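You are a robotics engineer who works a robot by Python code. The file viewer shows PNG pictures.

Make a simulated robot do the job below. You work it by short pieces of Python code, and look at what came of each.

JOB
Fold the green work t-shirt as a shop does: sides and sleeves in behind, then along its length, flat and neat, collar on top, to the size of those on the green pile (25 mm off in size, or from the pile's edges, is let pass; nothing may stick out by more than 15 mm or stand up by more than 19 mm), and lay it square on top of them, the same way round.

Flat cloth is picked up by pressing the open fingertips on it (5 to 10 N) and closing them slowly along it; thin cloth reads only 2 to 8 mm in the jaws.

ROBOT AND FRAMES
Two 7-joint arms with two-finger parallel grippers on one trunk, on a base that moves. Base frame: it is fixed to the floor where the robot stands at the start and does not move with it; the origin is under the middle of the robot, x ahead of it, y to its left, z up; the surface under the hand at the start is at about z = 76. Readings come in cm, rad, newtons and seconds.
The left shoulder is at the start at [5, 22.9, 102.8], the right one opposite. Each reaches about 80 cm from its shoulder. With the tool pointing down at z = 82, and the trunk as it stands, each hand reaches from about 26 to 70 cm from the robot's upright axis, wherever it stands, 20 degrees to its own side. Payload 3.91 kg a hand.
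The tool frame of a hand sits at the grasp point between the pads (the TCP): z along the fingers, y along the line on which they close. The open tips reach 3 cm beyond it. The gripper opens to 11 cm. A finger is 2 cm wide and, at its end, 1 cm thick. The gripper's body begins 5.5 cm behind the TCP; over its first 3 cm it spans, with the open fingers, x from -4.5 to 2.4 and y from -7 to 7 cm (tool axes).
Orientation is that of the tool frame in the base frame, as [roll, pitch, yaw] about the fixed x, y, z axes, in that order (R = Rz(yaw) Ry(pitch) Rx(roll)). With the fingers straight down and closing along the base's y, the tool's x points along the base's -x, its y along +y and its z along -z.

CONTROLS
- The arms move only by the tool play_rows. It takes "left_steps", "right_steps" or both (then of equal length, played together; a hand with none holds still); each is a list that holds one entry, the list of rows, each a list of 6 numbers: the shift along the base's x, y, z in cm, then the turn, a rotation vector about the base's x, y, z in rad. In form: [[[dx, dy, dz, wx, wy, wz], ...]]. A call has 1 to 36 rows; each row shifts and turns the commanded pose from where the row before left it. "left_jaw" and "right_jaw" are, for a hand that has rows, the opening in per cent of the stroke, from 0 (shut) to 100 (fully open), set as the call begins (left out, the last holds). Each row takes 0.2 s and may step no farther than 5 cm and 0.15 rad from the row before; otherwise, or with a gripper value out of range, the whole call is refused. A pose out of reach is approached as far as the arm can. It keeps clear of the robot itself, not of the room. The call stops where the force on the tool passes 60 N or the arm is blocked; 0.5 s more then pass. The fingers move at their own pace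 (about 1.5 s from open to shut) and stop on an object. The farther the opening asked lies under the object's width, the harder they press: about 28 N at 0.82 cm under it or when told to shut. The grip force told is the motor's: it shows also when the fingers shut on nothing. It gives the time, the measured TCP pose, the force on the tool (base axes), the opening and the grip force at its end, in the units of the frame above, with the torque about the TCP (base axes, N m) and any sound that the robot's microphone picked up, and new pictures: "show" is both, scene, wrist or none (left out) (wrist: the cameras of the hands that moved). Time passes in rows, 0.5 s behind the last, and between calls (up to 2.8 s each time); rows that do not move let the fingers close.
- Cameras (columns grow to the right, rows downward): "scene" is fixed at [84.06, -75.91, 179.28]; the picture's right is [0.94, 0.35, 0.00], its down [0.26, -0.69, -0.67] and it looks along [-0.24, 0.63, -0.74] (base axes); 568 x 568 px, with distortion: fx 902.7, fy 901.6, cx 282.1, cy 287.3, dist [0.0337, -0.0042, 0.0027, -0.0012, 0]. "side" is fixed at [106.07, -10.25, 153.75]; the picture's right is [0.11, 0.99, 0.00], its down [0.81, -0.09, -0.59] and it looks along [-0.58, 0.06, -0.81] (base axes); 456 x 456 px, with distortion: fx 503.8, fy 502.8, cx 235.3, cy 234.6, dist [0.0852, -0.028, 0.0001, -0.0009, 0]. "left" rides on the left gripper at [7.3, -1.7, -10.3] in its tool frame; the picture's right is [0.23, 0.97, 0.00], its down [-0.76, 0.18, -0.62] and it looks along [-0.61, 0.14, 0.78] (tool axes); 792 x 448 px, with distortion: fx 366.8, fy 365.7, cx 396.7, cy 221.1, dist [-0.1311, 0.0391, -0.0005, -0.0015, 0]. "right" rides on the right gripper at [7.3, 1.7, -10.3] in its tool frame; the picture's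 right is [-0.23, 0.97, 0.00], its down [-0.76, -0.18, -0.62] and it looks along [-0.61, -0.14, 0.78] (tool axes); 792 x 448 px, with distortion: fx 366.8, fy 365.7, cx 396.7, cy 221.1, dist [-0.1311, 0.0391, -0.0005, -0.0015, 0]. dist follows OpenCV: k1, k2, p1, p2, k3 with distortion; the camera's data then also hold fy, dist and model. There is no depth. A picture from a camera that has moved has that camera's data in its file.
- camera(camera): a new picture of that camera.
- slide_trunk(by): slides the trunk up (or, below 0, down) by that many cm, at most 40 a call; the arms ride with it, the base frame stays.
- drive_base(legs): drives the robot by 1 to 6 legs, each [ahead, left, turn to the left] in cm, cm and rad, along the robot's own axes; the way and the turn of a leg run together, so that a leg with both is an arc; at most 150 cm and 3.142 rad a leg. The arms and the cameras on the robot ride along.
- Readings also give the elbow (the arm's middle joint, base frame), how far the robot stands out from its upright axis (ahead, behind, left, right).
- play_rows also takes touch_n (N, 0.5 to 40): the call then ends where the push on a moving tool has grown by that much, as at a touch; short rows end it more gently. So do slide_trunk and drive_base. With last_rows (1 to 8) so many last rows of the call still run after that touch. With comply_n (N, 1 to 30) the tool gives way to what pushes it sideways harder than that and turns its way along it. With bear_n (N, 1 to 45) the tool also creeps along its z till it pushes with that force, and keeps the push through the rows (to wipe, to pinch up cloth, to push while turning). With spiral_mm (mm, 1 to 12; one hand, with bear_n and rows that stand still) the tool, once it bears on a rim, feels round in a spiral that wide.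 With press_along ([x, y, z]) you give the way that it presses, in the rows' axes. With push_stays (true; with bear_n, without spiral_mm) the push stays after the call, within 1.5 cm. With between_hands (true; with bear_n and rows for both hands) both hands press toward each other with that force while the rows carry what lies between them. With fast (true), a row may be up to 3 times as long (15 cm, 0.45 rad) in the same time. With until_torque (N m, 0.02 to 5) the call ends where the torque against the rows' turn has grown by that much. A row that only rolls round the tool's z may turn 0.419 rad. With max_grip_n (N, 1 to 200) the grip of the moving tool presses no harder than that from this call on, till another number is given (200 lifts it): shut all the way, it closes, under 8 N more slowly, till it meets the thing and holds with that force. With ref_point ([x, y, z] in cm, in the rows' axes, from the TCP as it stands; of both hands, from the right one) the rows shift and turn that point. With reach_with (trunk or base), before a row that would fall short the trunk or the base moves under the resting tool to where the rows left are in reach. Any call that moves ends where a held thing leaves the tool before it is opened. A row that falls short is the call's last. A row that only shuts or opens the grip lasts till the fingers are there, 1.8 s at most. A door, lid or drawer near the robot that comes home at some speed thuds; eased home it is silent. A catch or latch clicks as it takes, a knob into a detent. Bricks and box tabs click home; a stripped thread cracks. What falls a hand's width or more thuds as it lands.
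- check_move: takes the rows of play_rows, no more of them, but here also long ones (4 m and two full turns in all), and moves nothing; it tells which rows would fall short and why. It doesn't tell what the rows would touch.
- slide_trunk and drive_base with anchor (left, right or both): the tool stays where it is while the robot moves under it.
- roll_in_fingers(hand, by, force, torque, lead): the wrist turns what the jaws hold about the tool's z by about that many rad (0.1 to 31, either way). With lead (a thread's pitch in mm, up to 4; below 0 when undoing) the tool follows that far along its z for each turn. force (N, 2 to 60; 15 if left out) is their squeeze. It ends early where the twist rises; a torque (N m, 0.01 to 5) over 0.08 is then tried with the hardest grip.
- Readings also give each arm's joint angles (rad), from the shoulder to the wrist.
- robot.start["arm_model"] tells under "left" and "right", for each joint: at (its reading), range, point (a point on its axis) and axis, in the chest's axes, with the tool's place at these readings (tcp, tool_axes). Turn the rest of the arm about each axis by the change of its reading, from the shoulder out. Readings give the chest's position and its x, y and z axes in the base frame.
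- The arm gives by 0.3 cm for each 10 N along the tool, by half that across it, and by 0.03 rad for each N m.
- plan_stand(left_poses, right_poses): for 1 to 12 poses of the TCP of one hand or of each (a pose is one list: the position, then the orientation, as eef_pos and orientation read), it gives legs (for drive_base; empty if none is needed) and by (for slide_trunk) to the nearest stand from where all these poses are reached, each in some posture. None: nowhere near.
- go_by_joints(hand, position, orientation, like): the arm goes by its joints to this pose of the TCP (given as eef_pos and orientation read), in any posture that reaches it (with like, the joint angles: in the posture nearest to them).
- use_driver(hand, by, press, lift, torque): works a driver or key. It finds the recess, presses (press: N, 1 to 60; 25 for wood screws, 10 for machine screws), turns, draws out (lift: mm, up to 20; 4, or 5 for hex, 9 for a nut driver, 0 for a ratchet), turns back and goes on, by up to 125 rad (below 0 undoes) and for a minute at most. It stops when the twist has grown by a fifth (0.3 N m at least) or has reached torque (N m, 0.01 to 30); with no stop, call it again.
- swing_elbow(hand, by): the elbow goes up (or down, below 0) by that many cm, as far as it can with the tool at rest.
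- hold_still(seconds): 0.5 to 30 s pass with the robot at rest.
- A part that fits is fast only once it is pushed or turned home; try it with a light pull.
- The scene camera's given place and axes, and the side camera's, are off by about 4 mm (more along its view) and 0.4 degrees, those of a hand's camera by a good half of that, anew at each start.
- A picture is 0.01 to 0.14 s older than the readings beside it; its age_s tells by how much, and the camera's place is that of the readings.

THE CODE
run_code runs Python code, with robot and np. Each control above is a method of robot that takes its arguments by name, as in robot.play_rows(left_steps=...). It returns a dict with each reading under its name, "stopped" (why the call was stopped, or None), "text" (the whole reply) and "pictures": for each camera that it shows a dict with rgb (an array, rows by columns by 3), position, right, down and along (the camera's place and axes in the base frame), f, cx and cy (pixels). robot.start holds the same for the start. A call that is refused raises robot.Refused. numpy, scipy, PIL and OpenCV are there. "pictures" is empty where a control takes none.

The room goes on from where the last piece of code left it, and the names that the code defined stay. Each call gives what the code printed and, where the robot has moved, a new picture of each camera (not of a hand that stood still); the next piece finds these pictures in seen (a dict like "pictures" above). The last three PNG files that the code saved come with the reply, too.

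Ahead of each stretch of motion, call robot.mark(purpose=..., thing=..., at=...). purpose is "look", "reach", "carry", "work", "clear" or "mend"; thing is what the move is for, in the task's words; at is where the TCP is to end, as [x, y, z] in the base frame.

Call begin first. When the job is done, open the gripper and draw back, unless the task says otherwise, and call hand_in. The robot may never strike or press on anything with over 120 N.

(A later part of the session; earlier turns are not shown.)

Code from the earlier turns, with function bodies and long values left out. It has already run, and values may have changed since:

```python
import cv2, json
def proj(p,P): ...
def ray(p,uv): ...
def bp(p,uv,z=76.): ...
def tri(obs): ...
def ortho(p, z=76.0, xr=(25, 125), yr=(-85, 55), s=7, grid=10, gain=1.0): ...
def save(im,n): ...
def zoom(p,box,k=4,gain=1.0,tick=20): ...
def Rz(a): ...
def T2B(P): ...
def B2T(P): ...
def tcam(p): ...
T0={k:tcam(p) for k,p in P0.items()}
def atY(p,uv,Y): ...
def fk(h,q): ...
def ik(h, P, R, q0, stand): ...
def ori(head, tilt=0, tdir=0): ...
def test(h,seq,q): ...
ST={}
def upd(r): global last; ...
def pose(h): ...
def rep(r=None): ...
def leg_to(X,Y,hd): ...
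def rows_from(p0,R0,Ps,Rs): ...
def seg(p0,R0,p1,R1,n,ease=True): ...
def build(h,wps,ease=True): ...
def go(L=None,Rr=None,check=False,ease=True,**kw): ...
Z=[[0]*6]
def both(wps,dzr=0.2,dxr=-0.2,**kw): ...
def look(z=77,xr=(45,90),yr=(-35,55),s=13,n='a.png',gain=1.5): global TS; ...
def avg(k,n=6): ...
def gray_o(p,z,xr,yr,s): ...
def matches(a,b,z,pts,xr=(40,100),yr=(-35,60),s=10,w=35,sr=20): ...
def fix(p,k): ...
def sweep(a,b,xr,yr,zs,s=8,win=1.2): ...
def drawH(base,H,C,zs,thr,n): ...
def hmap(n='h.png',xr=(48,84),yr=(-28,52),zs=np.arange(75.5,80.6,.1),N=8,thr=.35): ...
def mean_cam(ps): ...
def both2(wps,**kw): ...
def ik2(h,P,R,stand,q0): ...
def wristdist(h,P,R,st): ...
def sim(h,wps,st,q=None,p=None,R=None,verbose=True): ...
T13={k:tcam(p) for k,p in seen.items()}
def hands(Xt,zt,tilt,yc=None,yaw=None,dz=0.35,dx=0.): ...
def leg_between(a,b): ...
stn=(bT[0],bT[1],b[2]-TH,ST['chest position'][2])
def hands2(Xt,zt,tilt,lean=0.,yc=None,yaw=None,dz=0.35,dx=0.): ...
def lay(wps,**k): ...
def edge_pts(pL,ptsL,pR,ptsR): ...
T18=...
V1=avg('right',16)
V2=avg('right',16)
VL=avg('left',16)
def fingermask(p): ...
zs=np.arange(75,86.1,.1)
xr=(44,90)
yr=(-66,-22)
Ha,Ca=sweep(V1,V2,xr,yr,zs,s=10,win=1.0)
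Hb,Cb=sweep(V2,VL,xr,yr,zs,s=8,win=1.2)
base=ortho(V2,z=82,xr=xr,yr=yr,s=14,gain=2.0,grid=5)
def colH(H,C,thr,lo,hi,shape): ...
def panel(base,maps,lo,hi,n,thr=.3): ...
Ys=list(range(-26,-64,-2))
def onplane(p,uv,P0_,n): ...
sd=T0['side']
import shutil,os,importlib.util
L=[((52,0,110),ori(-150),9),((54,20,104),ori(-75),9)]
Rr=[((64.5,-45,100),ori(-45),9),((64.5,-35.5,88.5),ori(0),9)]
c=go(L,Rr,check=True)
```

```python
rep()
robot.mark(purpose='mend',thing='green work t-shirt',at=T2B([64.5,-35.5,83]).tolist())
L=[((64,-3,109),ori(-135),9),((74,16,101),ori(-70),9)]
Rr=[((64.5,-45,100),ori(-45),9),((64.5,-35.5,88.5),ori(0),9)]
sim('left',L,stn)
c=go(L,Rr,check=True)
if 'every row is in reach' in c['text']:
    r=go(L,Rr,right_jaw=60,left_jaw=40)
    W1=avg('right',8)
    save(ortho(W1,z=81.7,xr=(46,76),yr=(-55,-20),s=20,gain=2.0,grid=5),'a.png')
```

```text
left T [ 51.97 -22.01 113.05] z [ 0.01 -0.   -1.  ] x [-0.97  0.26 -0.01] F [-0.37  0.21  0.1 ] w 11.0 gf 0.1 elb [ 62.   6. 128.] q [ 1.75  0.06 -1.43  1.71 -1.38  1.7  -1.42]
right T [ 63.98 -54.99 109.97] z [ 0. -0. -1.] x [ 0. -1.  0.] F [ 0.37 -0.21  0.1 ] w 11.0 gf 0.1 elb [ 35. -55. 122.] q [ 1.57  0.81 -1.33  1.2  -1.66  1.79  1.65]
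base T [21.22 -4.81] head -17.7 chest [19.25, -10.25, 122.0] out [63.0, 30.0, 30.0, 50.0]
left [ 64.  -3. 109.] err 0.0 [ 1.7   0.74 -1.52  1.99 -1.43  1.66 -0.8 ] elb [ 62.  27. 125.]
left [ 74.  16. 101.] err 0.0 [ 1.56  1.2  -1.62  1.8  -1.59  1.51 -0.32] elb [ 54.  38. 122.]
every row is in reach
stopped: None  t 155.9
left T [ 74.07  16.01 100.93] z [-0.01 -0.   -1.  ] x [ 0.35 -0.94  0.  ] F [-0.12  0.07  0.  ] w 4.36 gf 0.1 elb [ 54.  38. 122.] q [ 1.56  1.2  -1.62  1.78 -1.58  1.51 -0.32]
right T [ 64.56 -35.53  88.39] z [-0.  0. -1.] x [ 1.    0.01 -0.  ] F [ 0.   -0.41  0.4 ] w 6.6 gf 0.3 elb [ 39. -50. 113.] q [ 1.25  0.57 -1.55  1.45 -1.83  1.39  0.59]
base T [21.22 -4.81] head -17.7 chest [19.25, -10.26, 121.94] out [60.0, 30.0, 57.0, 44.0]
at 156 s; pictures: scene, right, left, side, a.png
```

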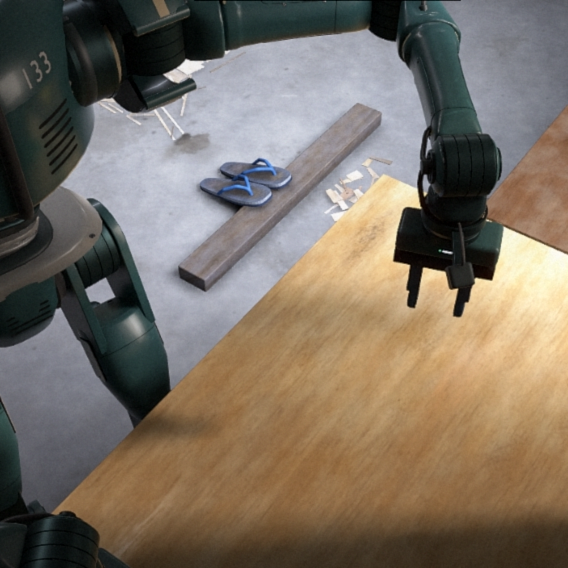

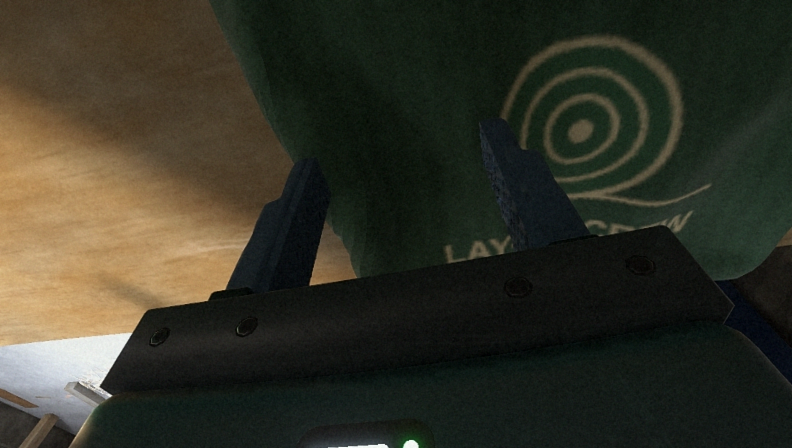

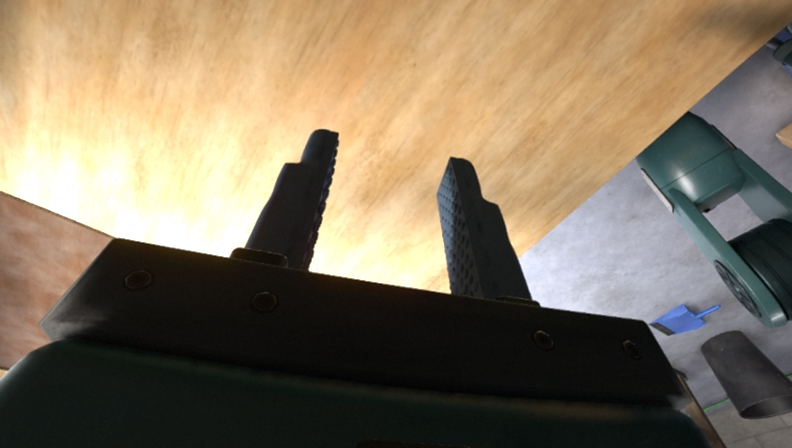

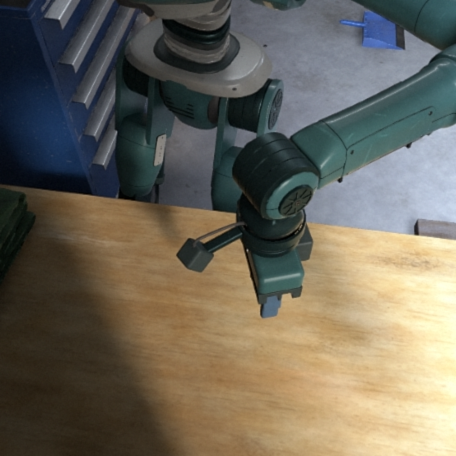

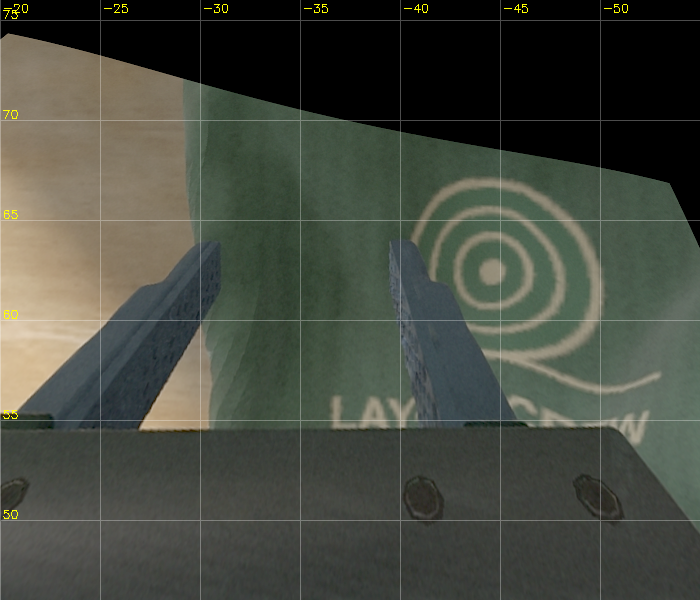

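```python
import time
print(pose('left'), pose('right'))
pr=avg('right',4); 
save(pr['rgb'],'r.png')
ps=avg('side',3); save(ps['rgb'],'s.png')
pl=avg('left',3); save(pl['rgb'],'l.png')
```

```text
(array([ 74.07,  16.01, 100.93]), array([[ 0.35, -0.94, -0.01],
       [-0.94, -0.35, -0.  ],
       [ 0.  ,  0.01, -1.  ]])) (array([ 64.56, -35.53,  88.39]), array([[ 1.  ,  0.01, -0.  ],
       [ 0.01, -1.  ,  0.  ],
       [-0.  , -0.  , -1.  ]]))
at 156 s; pictures: r.png, s.png, l.png
```

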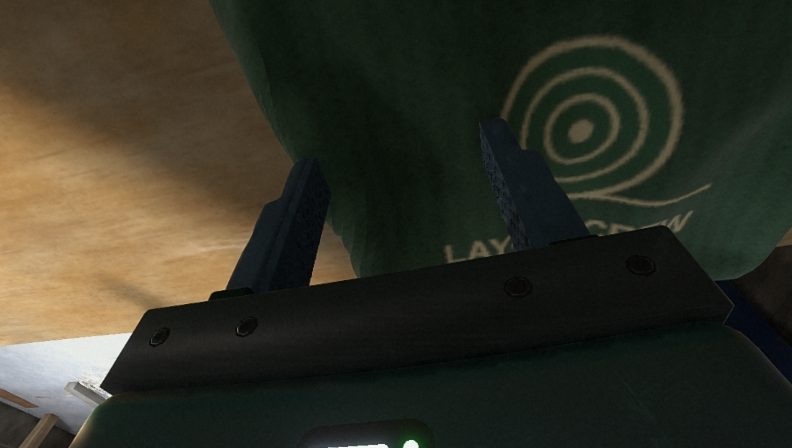

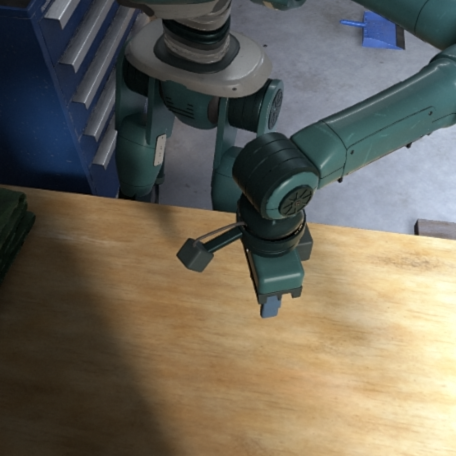

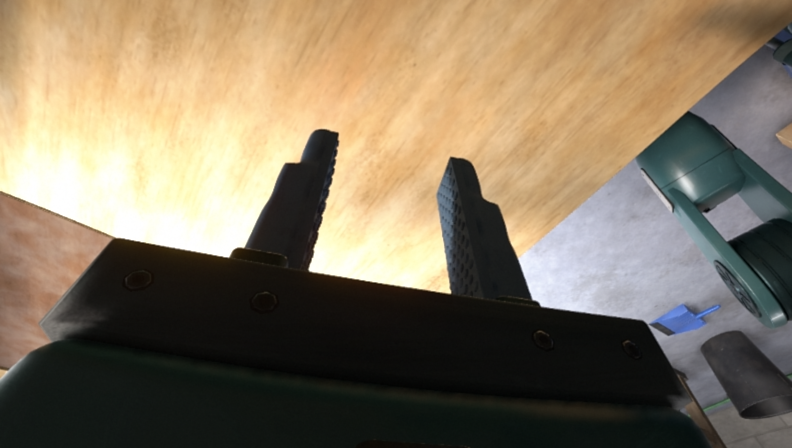

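```python
def gm(im,g=1.8): return (255*(im/255.)**(1/g)).astype(np.uint8)
save(gm(V1['rgb']),'a.png');save(gm(V2['rgb']),'b.png')
save(ortho(V1,z=81.5,xr=(42,92),yr=(-68,-20),s=16,grid=5,gain=1.8),'c.png')
print(V1['position'],V2['position'],VL['position'])
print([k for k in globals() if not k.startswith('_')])
```

```text
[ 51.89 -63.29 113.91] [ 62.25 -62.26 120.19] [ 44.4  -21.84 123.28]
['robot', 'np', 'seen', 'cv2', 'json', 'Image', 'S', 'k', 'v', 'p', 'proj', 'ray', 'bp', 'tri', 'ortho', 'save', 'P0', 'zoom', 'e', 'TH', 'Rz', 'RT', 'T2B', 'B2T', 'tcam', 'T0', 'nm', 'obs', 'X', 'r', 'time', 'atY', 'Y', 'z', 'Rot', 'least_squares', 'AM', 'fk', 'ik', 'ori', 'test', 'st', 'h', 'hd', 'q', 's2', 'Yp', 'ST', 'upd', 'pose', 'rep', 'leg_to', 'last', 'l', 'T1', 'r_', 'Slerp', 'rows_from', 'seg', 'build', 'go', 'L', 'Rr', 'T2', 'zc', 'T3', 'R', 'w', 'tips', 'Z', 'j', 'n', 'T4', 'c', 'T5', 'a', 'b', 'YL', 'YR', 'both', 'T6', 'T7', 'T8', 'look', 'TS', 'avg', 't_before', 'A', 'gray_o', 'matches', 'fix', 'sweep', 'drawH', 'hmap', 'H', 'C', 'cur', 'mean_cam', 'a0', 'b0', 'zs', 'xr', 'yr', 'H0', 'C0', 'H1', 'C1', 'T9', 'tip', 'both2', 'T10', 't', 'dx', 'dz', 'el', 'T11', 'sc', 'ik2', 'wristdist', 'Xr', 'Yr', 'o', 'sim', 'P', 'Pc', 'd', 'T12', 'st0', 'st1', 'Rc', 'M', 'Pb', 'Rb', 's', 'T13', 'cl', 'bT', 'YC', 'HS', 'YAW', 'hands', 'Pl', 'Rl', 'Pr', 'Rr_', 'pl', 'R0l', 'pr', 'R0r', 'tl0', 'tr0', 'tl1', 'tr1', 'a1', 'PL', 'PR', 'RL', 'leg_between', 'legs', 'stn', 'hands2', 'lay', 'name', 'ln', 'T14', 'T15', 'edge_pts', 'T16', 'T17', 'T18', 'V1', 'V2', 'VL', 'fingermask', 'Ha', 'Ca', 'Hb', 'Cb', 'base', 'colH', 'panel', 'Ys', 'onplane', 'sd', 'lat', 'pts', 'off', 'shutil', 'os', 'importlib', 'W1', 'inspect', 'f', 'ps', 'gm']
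at 156 s; pictures: a.png, b.png, c.png
```

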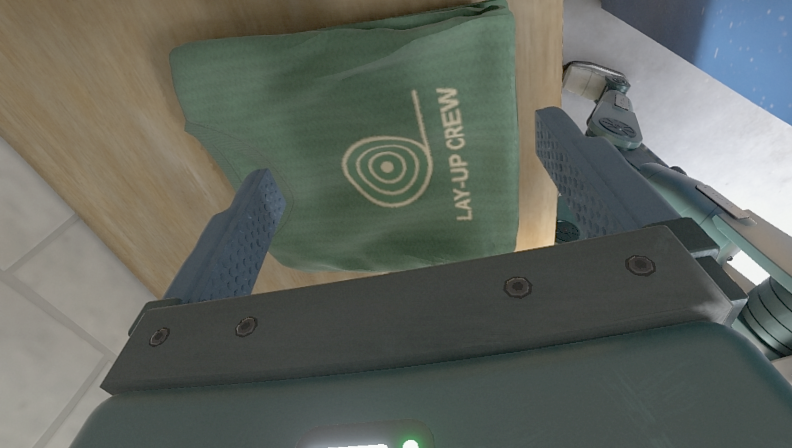

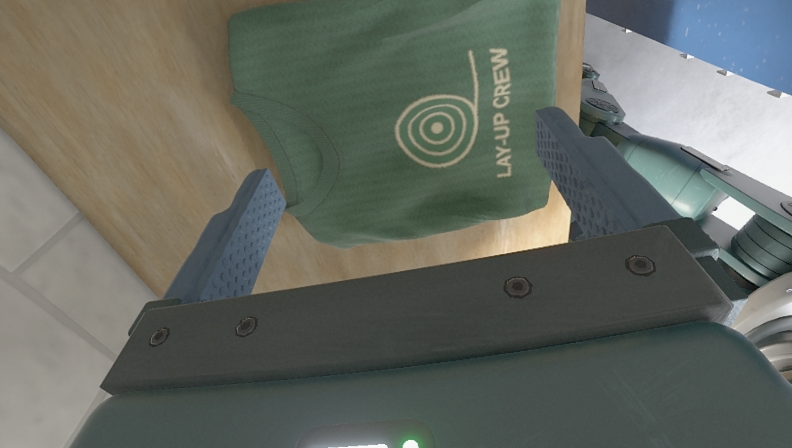

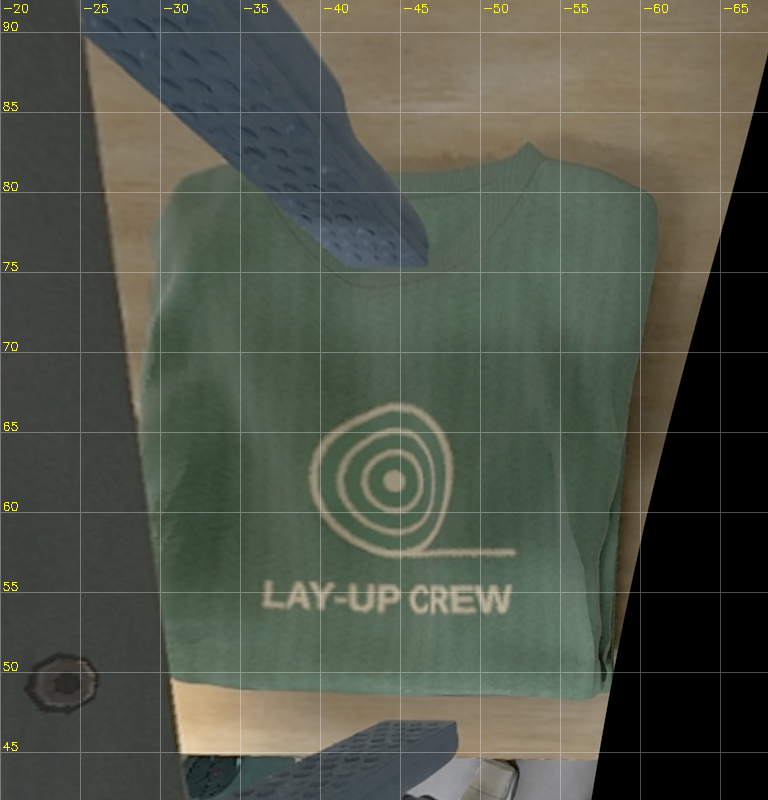

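```python
for i in range(19):
    t_=globals().get('T%d'%i)
    print(i, list(t_.keys()) if isinstance(t_,dict) else type(t_))
def mont(ims,w=4,sz=400):
    ims=[cv2.resize(i,(sz,sz),interpolation=cv2.INTER_AREA) for i in ims]
    while len(ims)%w: ims.append(np.zeros_like(ims[0]))
    return np.vstack([np.hstack(ims[i:i+w]) for i in range(0,len(ims),w)])
ims=[]
for i in (0,4,6,8,10,11,12,13,14,15,16,17):
    t_=globals().get('T%d'%i)
    if isinstance(t_,dict) and 'scene' in t_:
        im=t_['scene']['rgb'].copy();cv2.putText(im,str(i),(5,30),0,1,(255,255,0),2);ims.append(im)
save(mont(ims),'a.png')
ims=[]
for i in (0,4,6,8,10,11,12,13,14,15,16,17):
    t_=globals().get('T%d'%i)
    if isinstance(t_,dict) and 'side' in t_:
        im=t_['side']['rgb'].copy();cv2.putText(im,str(i),(5,30),0,1,(255,255,0),2);ims.append(im)
save(mont(ims),'b.png')
```

```text
0 ['scene', 'right', 'left', 'side']
1 ['scene', 'right', 'left', 'side']
2 ['scene', 'right', 'left', 'side']
3 ['scene', 'right', 'left', 'side']
4 ['scene', 'right', 'left', 'side']
5 ['scene', 'right', 'left', 'side']
6 ['scene', 'right', 'left', 'side']
7 ['scene', 'right', 'left', 'side']
8 ['scene', 'right', 'left', 'side']
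9 ['scene', 'right', 'left', 'side']
10 ['left', 'right', 'side', 'scene']
11 ['scene', 'right', 'left', 'side']
12 ['scene', 'right', 'left', 'side']
13 ['scene', 'right', 'left', 'side']
14 ['left', 'right']
15 ['left', 'right']
16 ['left', 'right']
17 ['left', 'right', 'side']
18 ['left', 'right', 'side']
at 156 s; pictures: a.png, b.png
```

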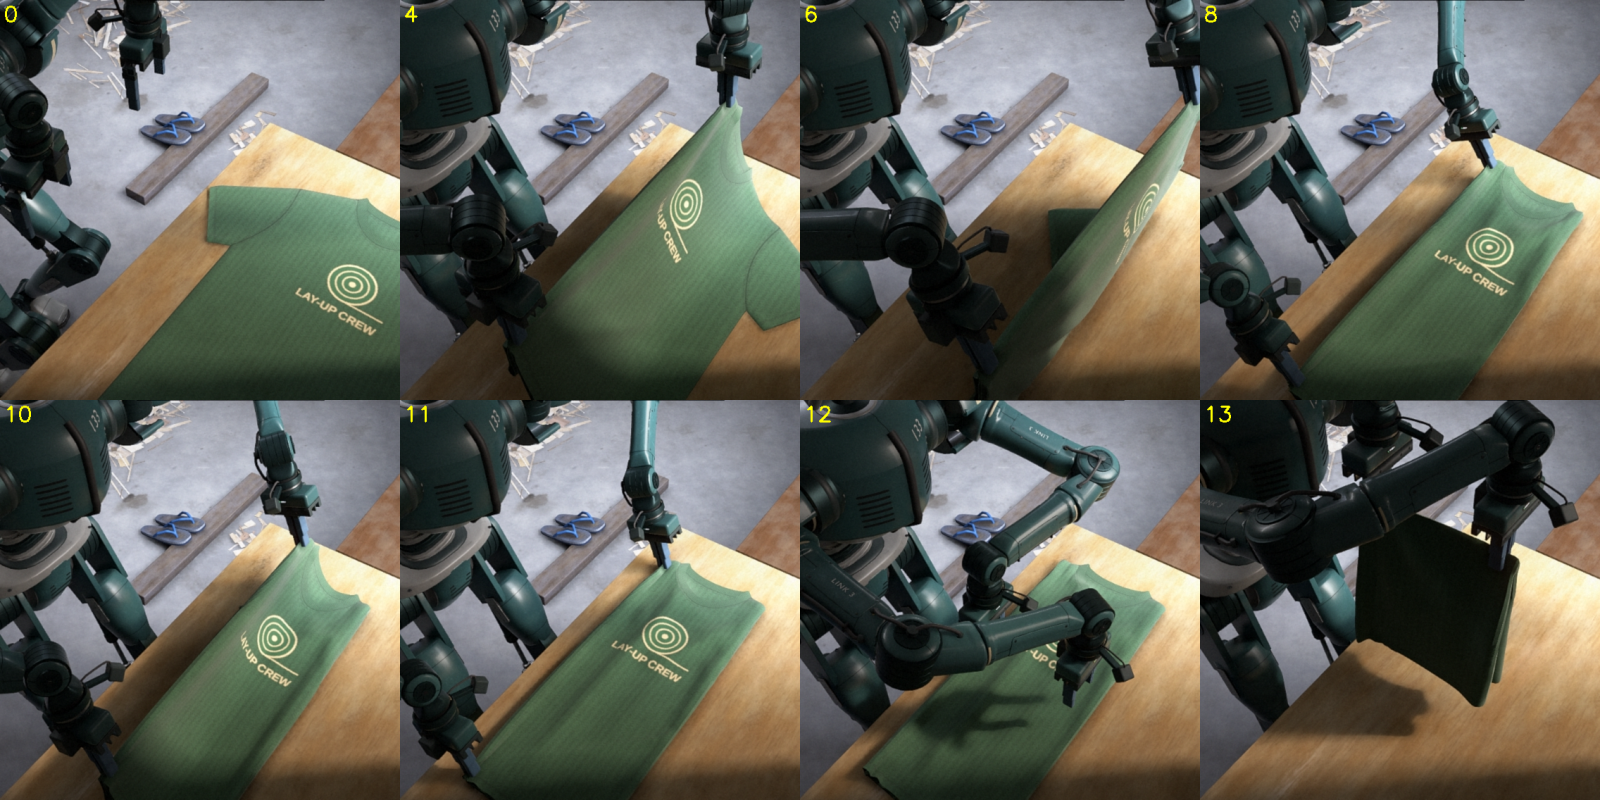

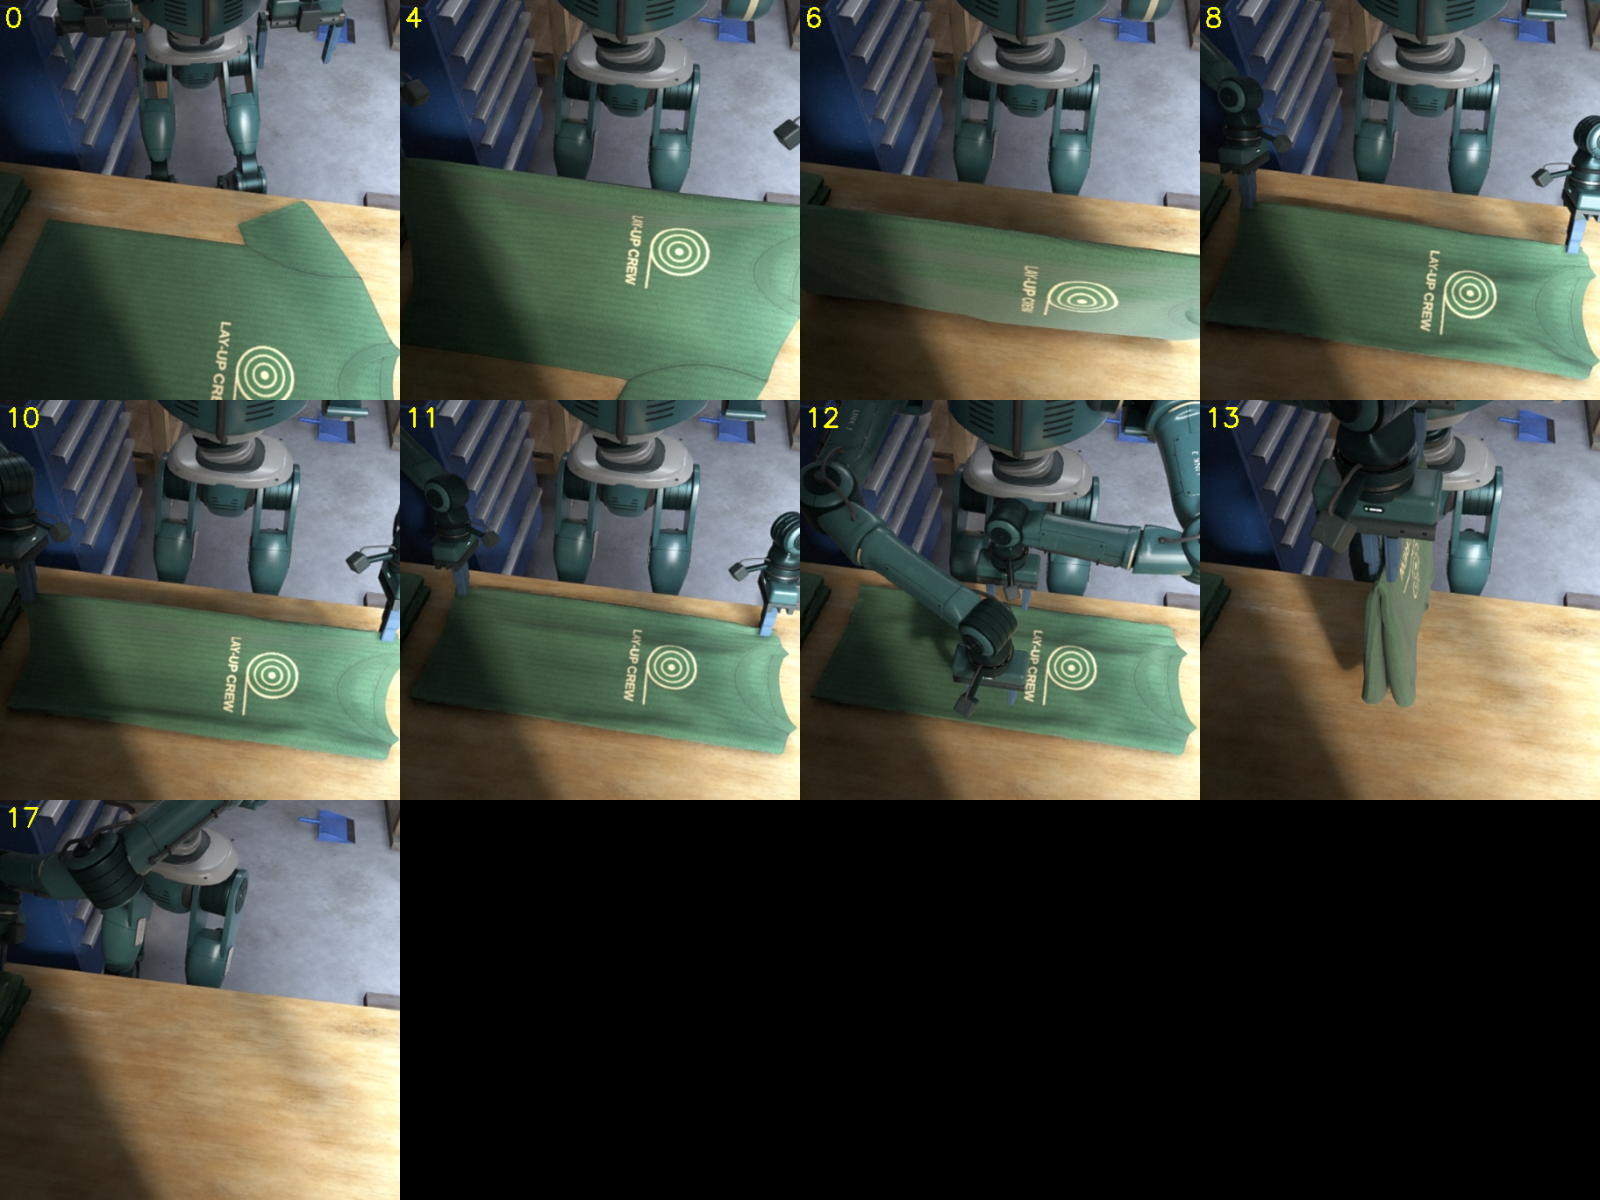

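```python
print(stn); rep()
for cz in (122,116,112):
    s_=tuple(list(stn[:3])+[cz]) if len(stn)==4 else stn
    for Xc in (77,79,81):
        print('chest',cz,'X',Xc)
        sim('left',[((Xc,-1,80.5),ori(0),10)],s_)
        sim('right',[((Xc,-21,80.5),ori(0),10)],s_)
```

```text
(np.float64(21.21683475614282), np.float64(-4.807111703562756), np.float64(-0.3081819292088278), 121.9)
left T [ 74.07  16.01 100.93] z [-0.01 -0.   -1.  ] x [ 0.35 -0.94  0.  ] F [-0.12  0.07  0.  ] w 4.36 gf 0.1 elb [ 54.  38. 122.] q [ 1.56  1.2  -1.62  1.78 -1.58  1.51 -0.32]
right T [ 64.56 -35.53  88.39] z [-0.  0. -1.] x [ 1.    0.01 -0.  ] F [ 0.   -0.41  0.4 ] w 6.6 gf 0.3 elb [ 39. -50. 113.] q [ 1.25  0.57 -1.55  1.45 -1.83  1.39  0.59]
base T [21.22 -4.81] head -17.7 chest [19.25, -10.26, 121.94] out [60.0, 30.0, 57.0, 44.0]
chest 122 X 77
left [77.  -1.  80.5] err 0.0 [ 1.19  0.55 -1.69  1.23 -1.78  1.17  1.05] elb [ 62.  22. 112.]
right [ 77.  -21.   80.5] err 1.2 [ 1.16 -0.34 -1.54  0.13 -1.8   1.19  0.19] elb [ 48. -25. 111.]
chest 122 X 79
left [79.  -1.  80.5] err 0.0 [ 1.2   0.51 -1.68  1.12 -1.75  1.17  0.97] elb [ 62.  20. 112.]
right [ 79.  -21.   80.5] err 2.9 [ 1.17 -0.33 -1.54  0.13 -1.79  1.17  0.19] elb [ 48. -25. 111.]
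chest 122 X 81
left [81.  -1.  80.5] err 0.0 [ 1.2   0.46 -1.67  0.99 -1.71  1.17  0.88] elb [ 62.  19. 112.]
right [ 81.  -21.   80.5] err 4.5 [ 1.18 -0.33 -1.55  0.13 -1.77  1.15  0.19] elb [ 48. -25. 111.]
chest 116 X 77
left [77.  -1.  80.5] err 0.0 [ 1.3   0.62 -1.68  1.37 -1.74  1.27  1.09] elb [ 62.  23. 109.]
right [ 77.  -21.   80.5] err 0.0 [ 1.26 -0.23 -1.53  0.37 -1.79  1.33  0.32] elb [ 49. -28. 107.]
chest 116 X 79
left [79.  -1.  80.5] err 0.0 [ 1.31  0.58 -1.68  1.26 -1.71  1.27  1.02] elb [ 62.  22. 109.]
right [ 79.  -21.   80.5] err 1.3 [ 1.27 -0.35 -1.53  0.13 -1.75  1.29  0.19] elb [ 49. -25. 108.]
chest 116 X 81
left [81.  -1.  80.5] err 0.0 [ 1.31  0.54 -1.67  1.15 -1.68  1.27  0.94] elb [ 63.  21. 109.]
right [ 81.  -21.   80.5] err 2.9 [ 1.28 -0.34 -1.54  0.13 -1.74  1.27  0.18] elb [ 49. -25. 108.]
chest 112 X 77
left [77.  -1.  80.5] err 0.0 [ 1.38  0.65 -1.67  1.43 -1.7   1.33  1.11] elb [ 62.  24. 107.]
right [ 77.  -21.   80.5] err 0.0 [ 1.33 -0.14 -1.52  0.56 -1.77  1.41  0.41] elb [ 49. -31. 105.]
chest 112 X 79
left [79.  -1.  80.5] err 0.0 [ 1.38  0.62 -1.67  1.33 -1.68  1.33  1.04] elb [ 63.  23. 107.]
right [ 79.  -21.   80.5] err 0.5 [ 1.34 -0.35 -1.53  0.13 -1.72  1.37  0.19] elb [ 49. -25. 106.]
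chest 112 X 81
left [81.  -1.  80.5] err 0.0 [ 1.38  0.57 -1.66  1.22 -1.66  1.33  0.97] elb [ 63.  22. 107.]
right [ 81.  -21.   80.5] err 2.1 [ 1.35 -0.35 -1.52  0.13 -1.73  1.34  0.18] elb [ 49. -25. 106.]
at 156 s; pictures: none, as the robot has not moved
```

```python
robot.mark(purpose="mend",thing="green t-shirt",at=T2B([64.5,-35.5,83.5]).tolist())
r=go(Rr=[((64.5,-35.5,82.4),ori(0),8)],touch_n=3,ease=False)
r=robot.play_rows(right_steps=[Z*4],bear_n=7,show='wrist');rep(r)
save(gm(r['pictures']['right']['rgb']),'a.png')
```

```text
stopped: stopped in row 7 (right hand): the force on the tool changed by as much as was asked; the commanded pose now lies on the row's line, as far along as the tool got  t 158.5
left T [ 74.04  16.01 100.94] z [-0.01 -0.   -1.  ] x [ 0.34 -0.94 -0.  ] F [-0.15  0.17  0.1 ] w 4.36 gf 0.1 elb [ 54.  38. 122.] q [ 1.56  1.2  -1.62  1.79 -1.58  1.51 -0.33]
right T [ 64.51 -35.48  84.17] z [-0.  0. -1.] x [1. 0. 0.] F [ 0.73 -0.02  2.3 ] w 6.6 gf 0.2 elb [ 39. -50. 111.] q [ 1.18  0.54 -1.57  1.38 -1.87  1.31  0.57]
base T [21.22 -4.81] head -17.7 chest [19.24, -10.23, 121.94] out [60.0, 30.0, 57.0, 43.0]
stopped: None  t 159.8
left T [ 74.02  16.02 100.95] z [-0.01 -0.   -1.  ] x [ 0.34 -0.94 -0.  ] F [-0.15  0.17  0.1 ] w 4.36 gf 0.0 elb [ 54.  38. 122.] q [ 1.56  1.2  -1.62  1.79 -1.58  1.51 -0.33]
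right T [ 64.53 -35.49  84.04] z [ 0.  0. -1.] x [ 1. -0.  0.] F [0.87 0.23 6.  ] w 6.6 gf 0.4 elb [ 39. -49. 111.] q [ 1.18  0.54 -1.57  1.38 -1.87  1.31  0.58]
base T [21.22 -4.81] head -17.7 chest [19.22, -10.22, 121.95] out [60.0, 30.0, 57.0, 43.0]
at 160 s; pictures: scene, right, side, a.png
```

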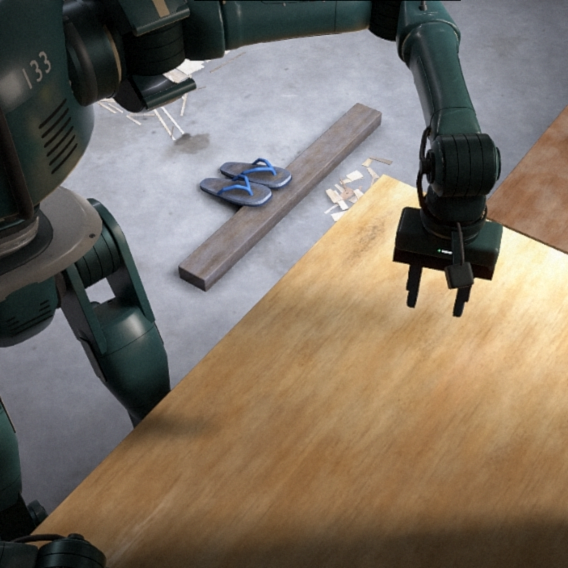

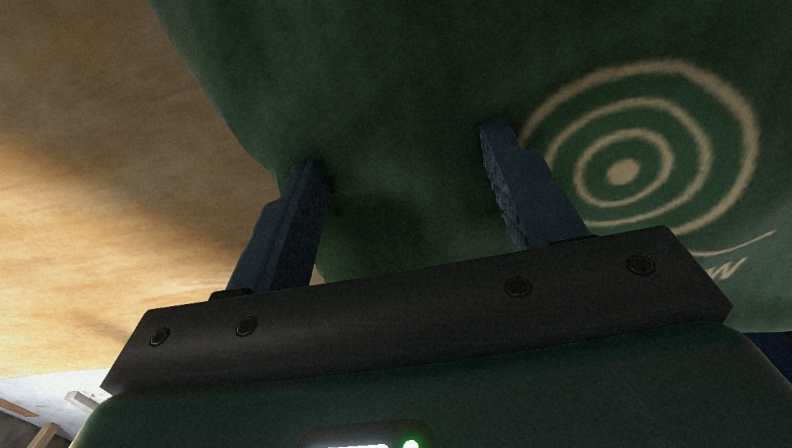

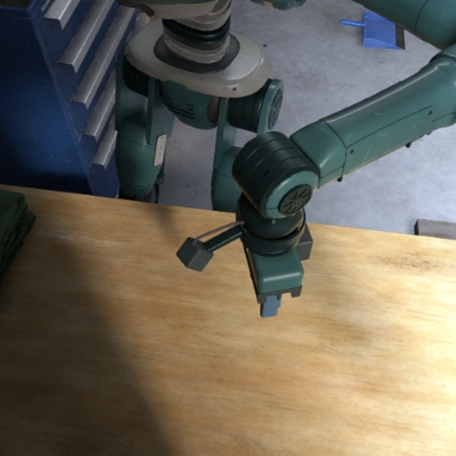

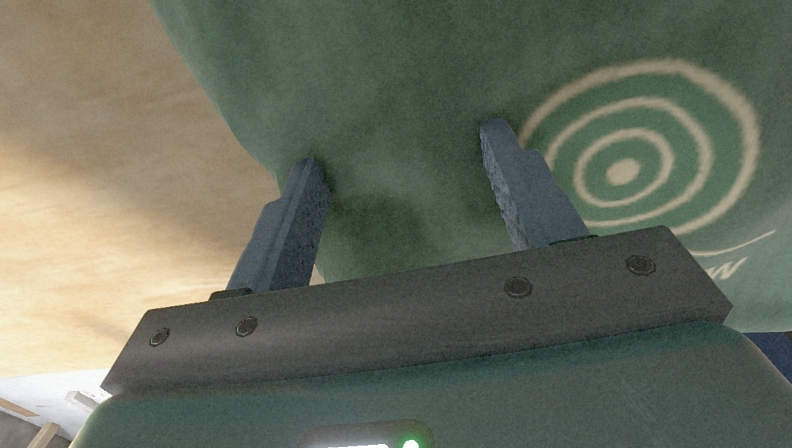

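```python
for j in (47,35,25):
    r=robot.play_rows(right_steps=[Z*3],bear_n=7,right_jaw=j);upd(r)
    print(j,pose('right')[0],ST['right_grip_width'],ST['right_gripper_force'],B2T(ST['right_force']))
pr=avg('right',3);save(gm(pr['rgb']),'a.png')
```

```text
47 [ 64.49 -35.54  84.02] 5.22 1.9 [ 0.42 -0.41  6.7 ]
35 [ 64.51 -35.5   84.02] 3.88 2.1 [ 0.37 -0.21  6.6 ]
25 [ 64.51 -35.5   84.02] 2.74 2.4 [0.48 0.13 6.8 ]
at 165 s; pictures: scene, right, side, a.png
```

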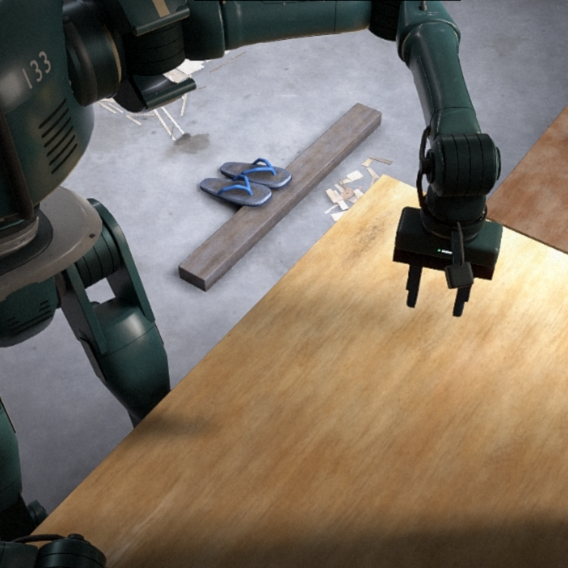

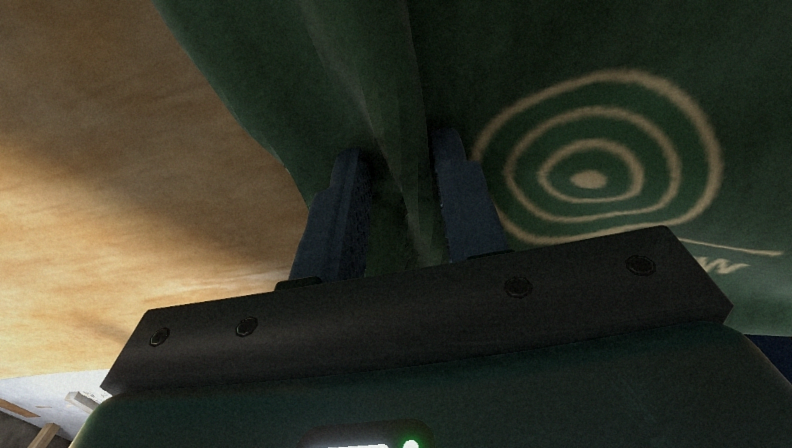

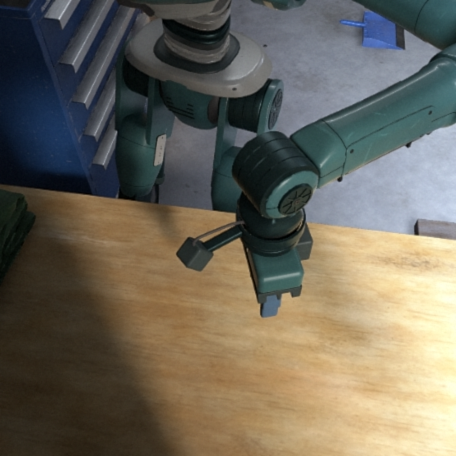

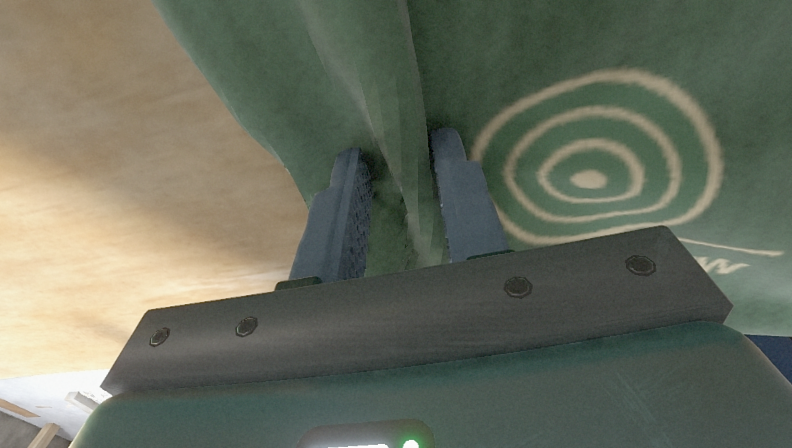

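```python
r=robot.play_rows(right_steps=[Z*4],bear_n=6,right_jaw=0);upd(r)
print(pose('right')[0],ST['right_grip_width'],ST['right_gripper_force'],B2T(ST['right_force']))
pr=avg('right',3);save(gm(pr['rgb']),'a.png')
W=[((64.4,-34.6,85.2),ori(0),2),((63.6,-30,85.2),ori(0),3),((62.4,-23,83.4),ori(0),4),((61,-15,81.8),ori(0),4),((59.3,-4.5,81.6),ori(0),6),((58.6,0,81.4),ori(0),4)]
go(Rr=W,check=True)
```

```text
[ 64.52 -35.49  84.04] 0.68 16.0 [-0.67 -0.59  6.5 ]
every row is in reach
at 169 s; pictures: scene, right, side, a.png
```

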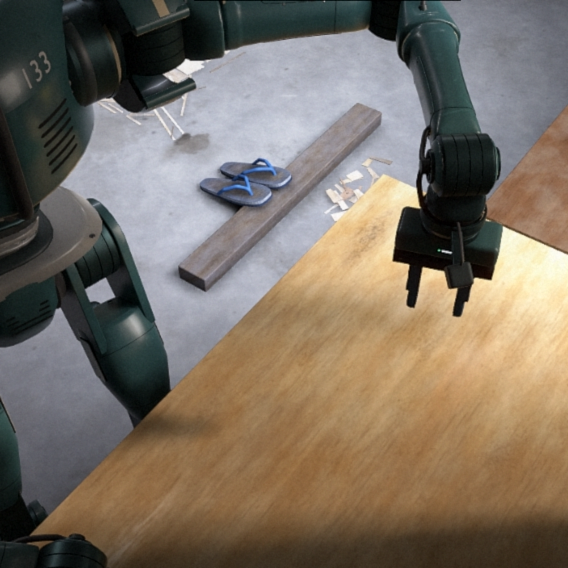

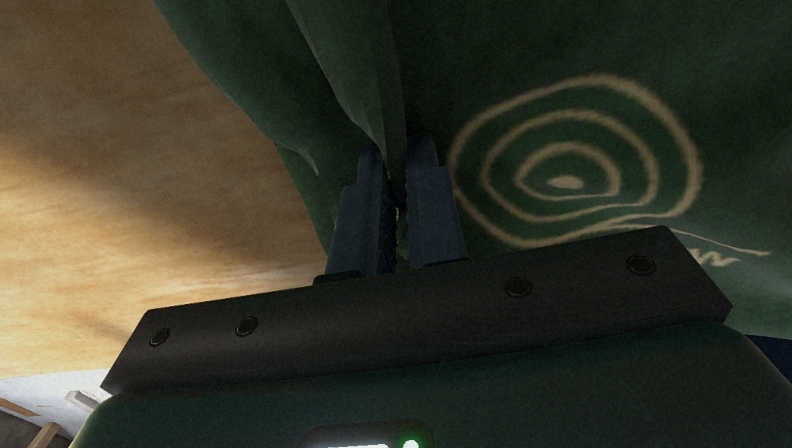

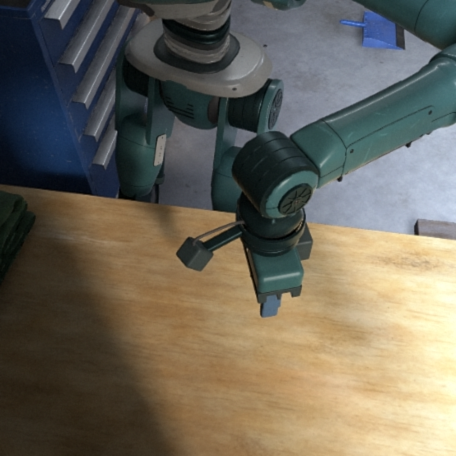

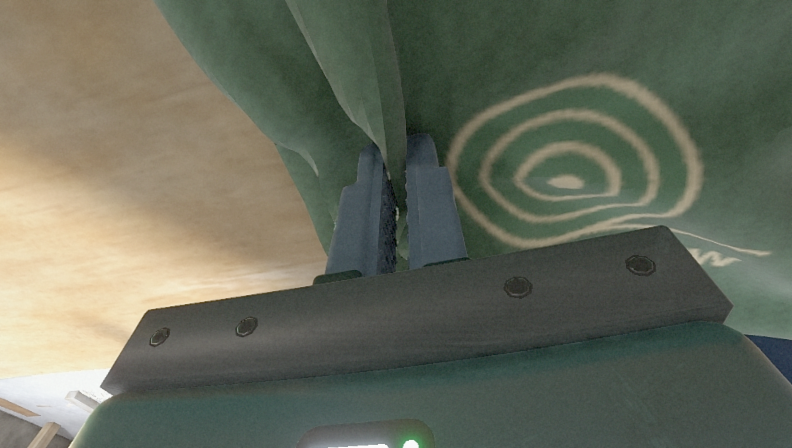

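```python
robot.mark(purpose="mend",thing="green t-shirt",at=T2B([58.6,0,81.4]).tolist())
P_a=pr
r=go(Rr=[((64.4,-35.0,85.3),ori(0),2),((63.6,-29.5,85.6),ori(0),4)])
pr=avg('right',4);save(gm(pr['rgb']),'a.png')
ps=avg('side',4);save(zoom(ps,(0,150,120,330),6,2.0),'b.png')
```

```text
stopped: None  t 171.1
left T [ 74.06  15.99 100.95] z [-0.01 -0.   -1.  ] x [ 0.34 -0.94 -0.  ] F [-0.49  0.29  0.2 ] w 4.36 gf 0.0 elb [ 54.  38. 122.] q [ 1.56  1.2  -1.62  1.79 -1.58  1.51 -0.33]
right T [ 63.57 -29.47  85.33] z [-0. -0. -1.] x [ 1.  0. -0.] F [ 0.25 -0.56  0.  ] w 0.66 gf 15.0 elb [ 41. -48. 111.] q [ 1.19  0.46 -1.58  1.48 -1.9   1.37  0.74]
base T [21.21 -4.8 ] head -17.7 chest [19.26, -10.25, 121.94] out [58.0, 30.0, 57.0, 41.0]
at 172 s; pictures: scene, right, side, a.png, b.png
```

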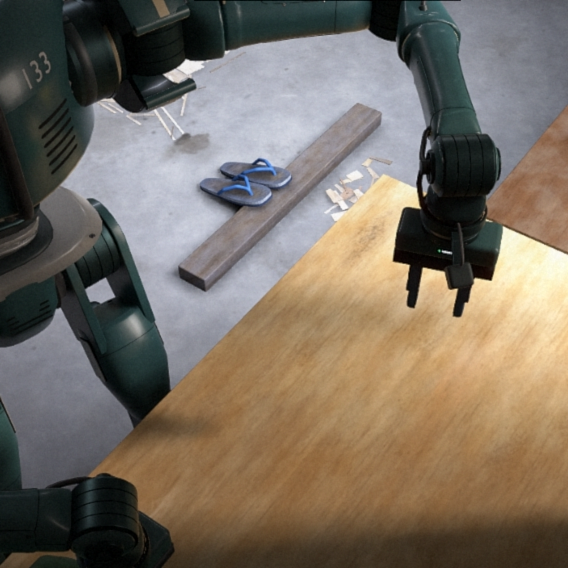

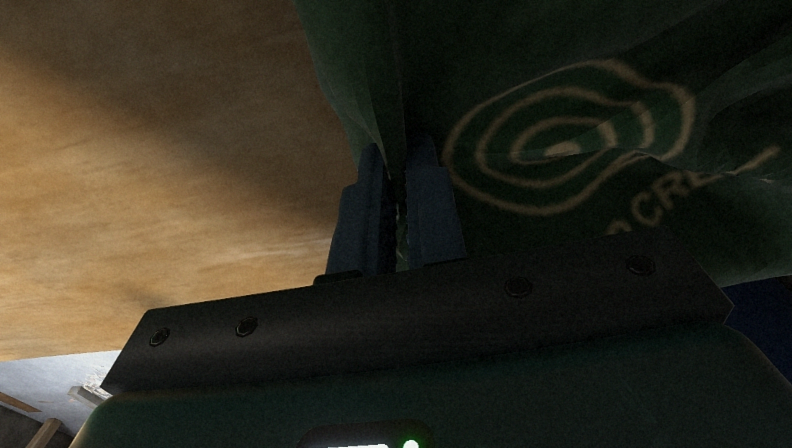

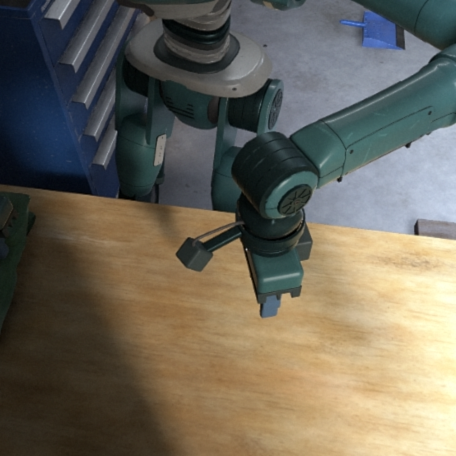

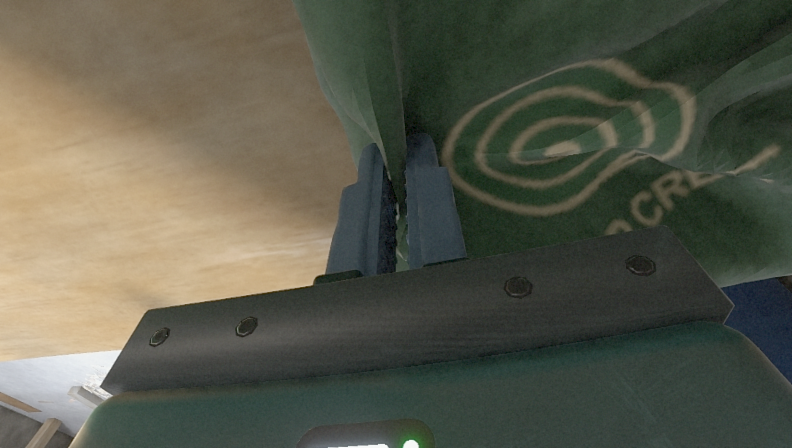

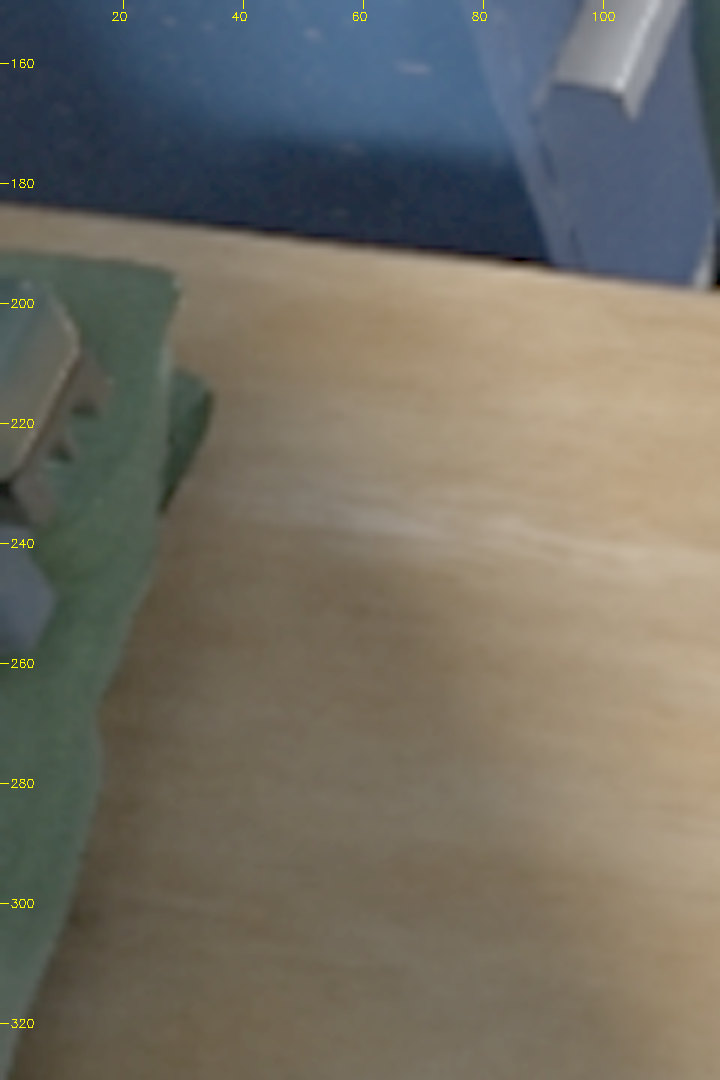

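```python
P_b=avg('right',8);PS_b=avg('side',8);PL_b=avg('left',6)
a=ortho(P_a,z=81.6,xr=(44,80),yr=(-62,-18),s=16,grid=5,gain=2.2)
b=ortho(P_b,z=81.6,xr=(44,80),yr=(-62,-18),s=16,grid=5,gain=2.2)
save(np.hstack([a,b]),'a.png')
save(cv2.resize(gm(P_b['rgb'],2.2),None,fx=1.8,fy=1.8,interpolation=cv2.INTER_CUBIC),'b.png')
o=[zoom(p,(0,170,70,370),5,2.0) for p in (T0['side'],T18['side'],PS_b)]
save(np.hstack(o),'c.png')
```

```text
at 172 s; pictures: a.png, b.png, c.png
```

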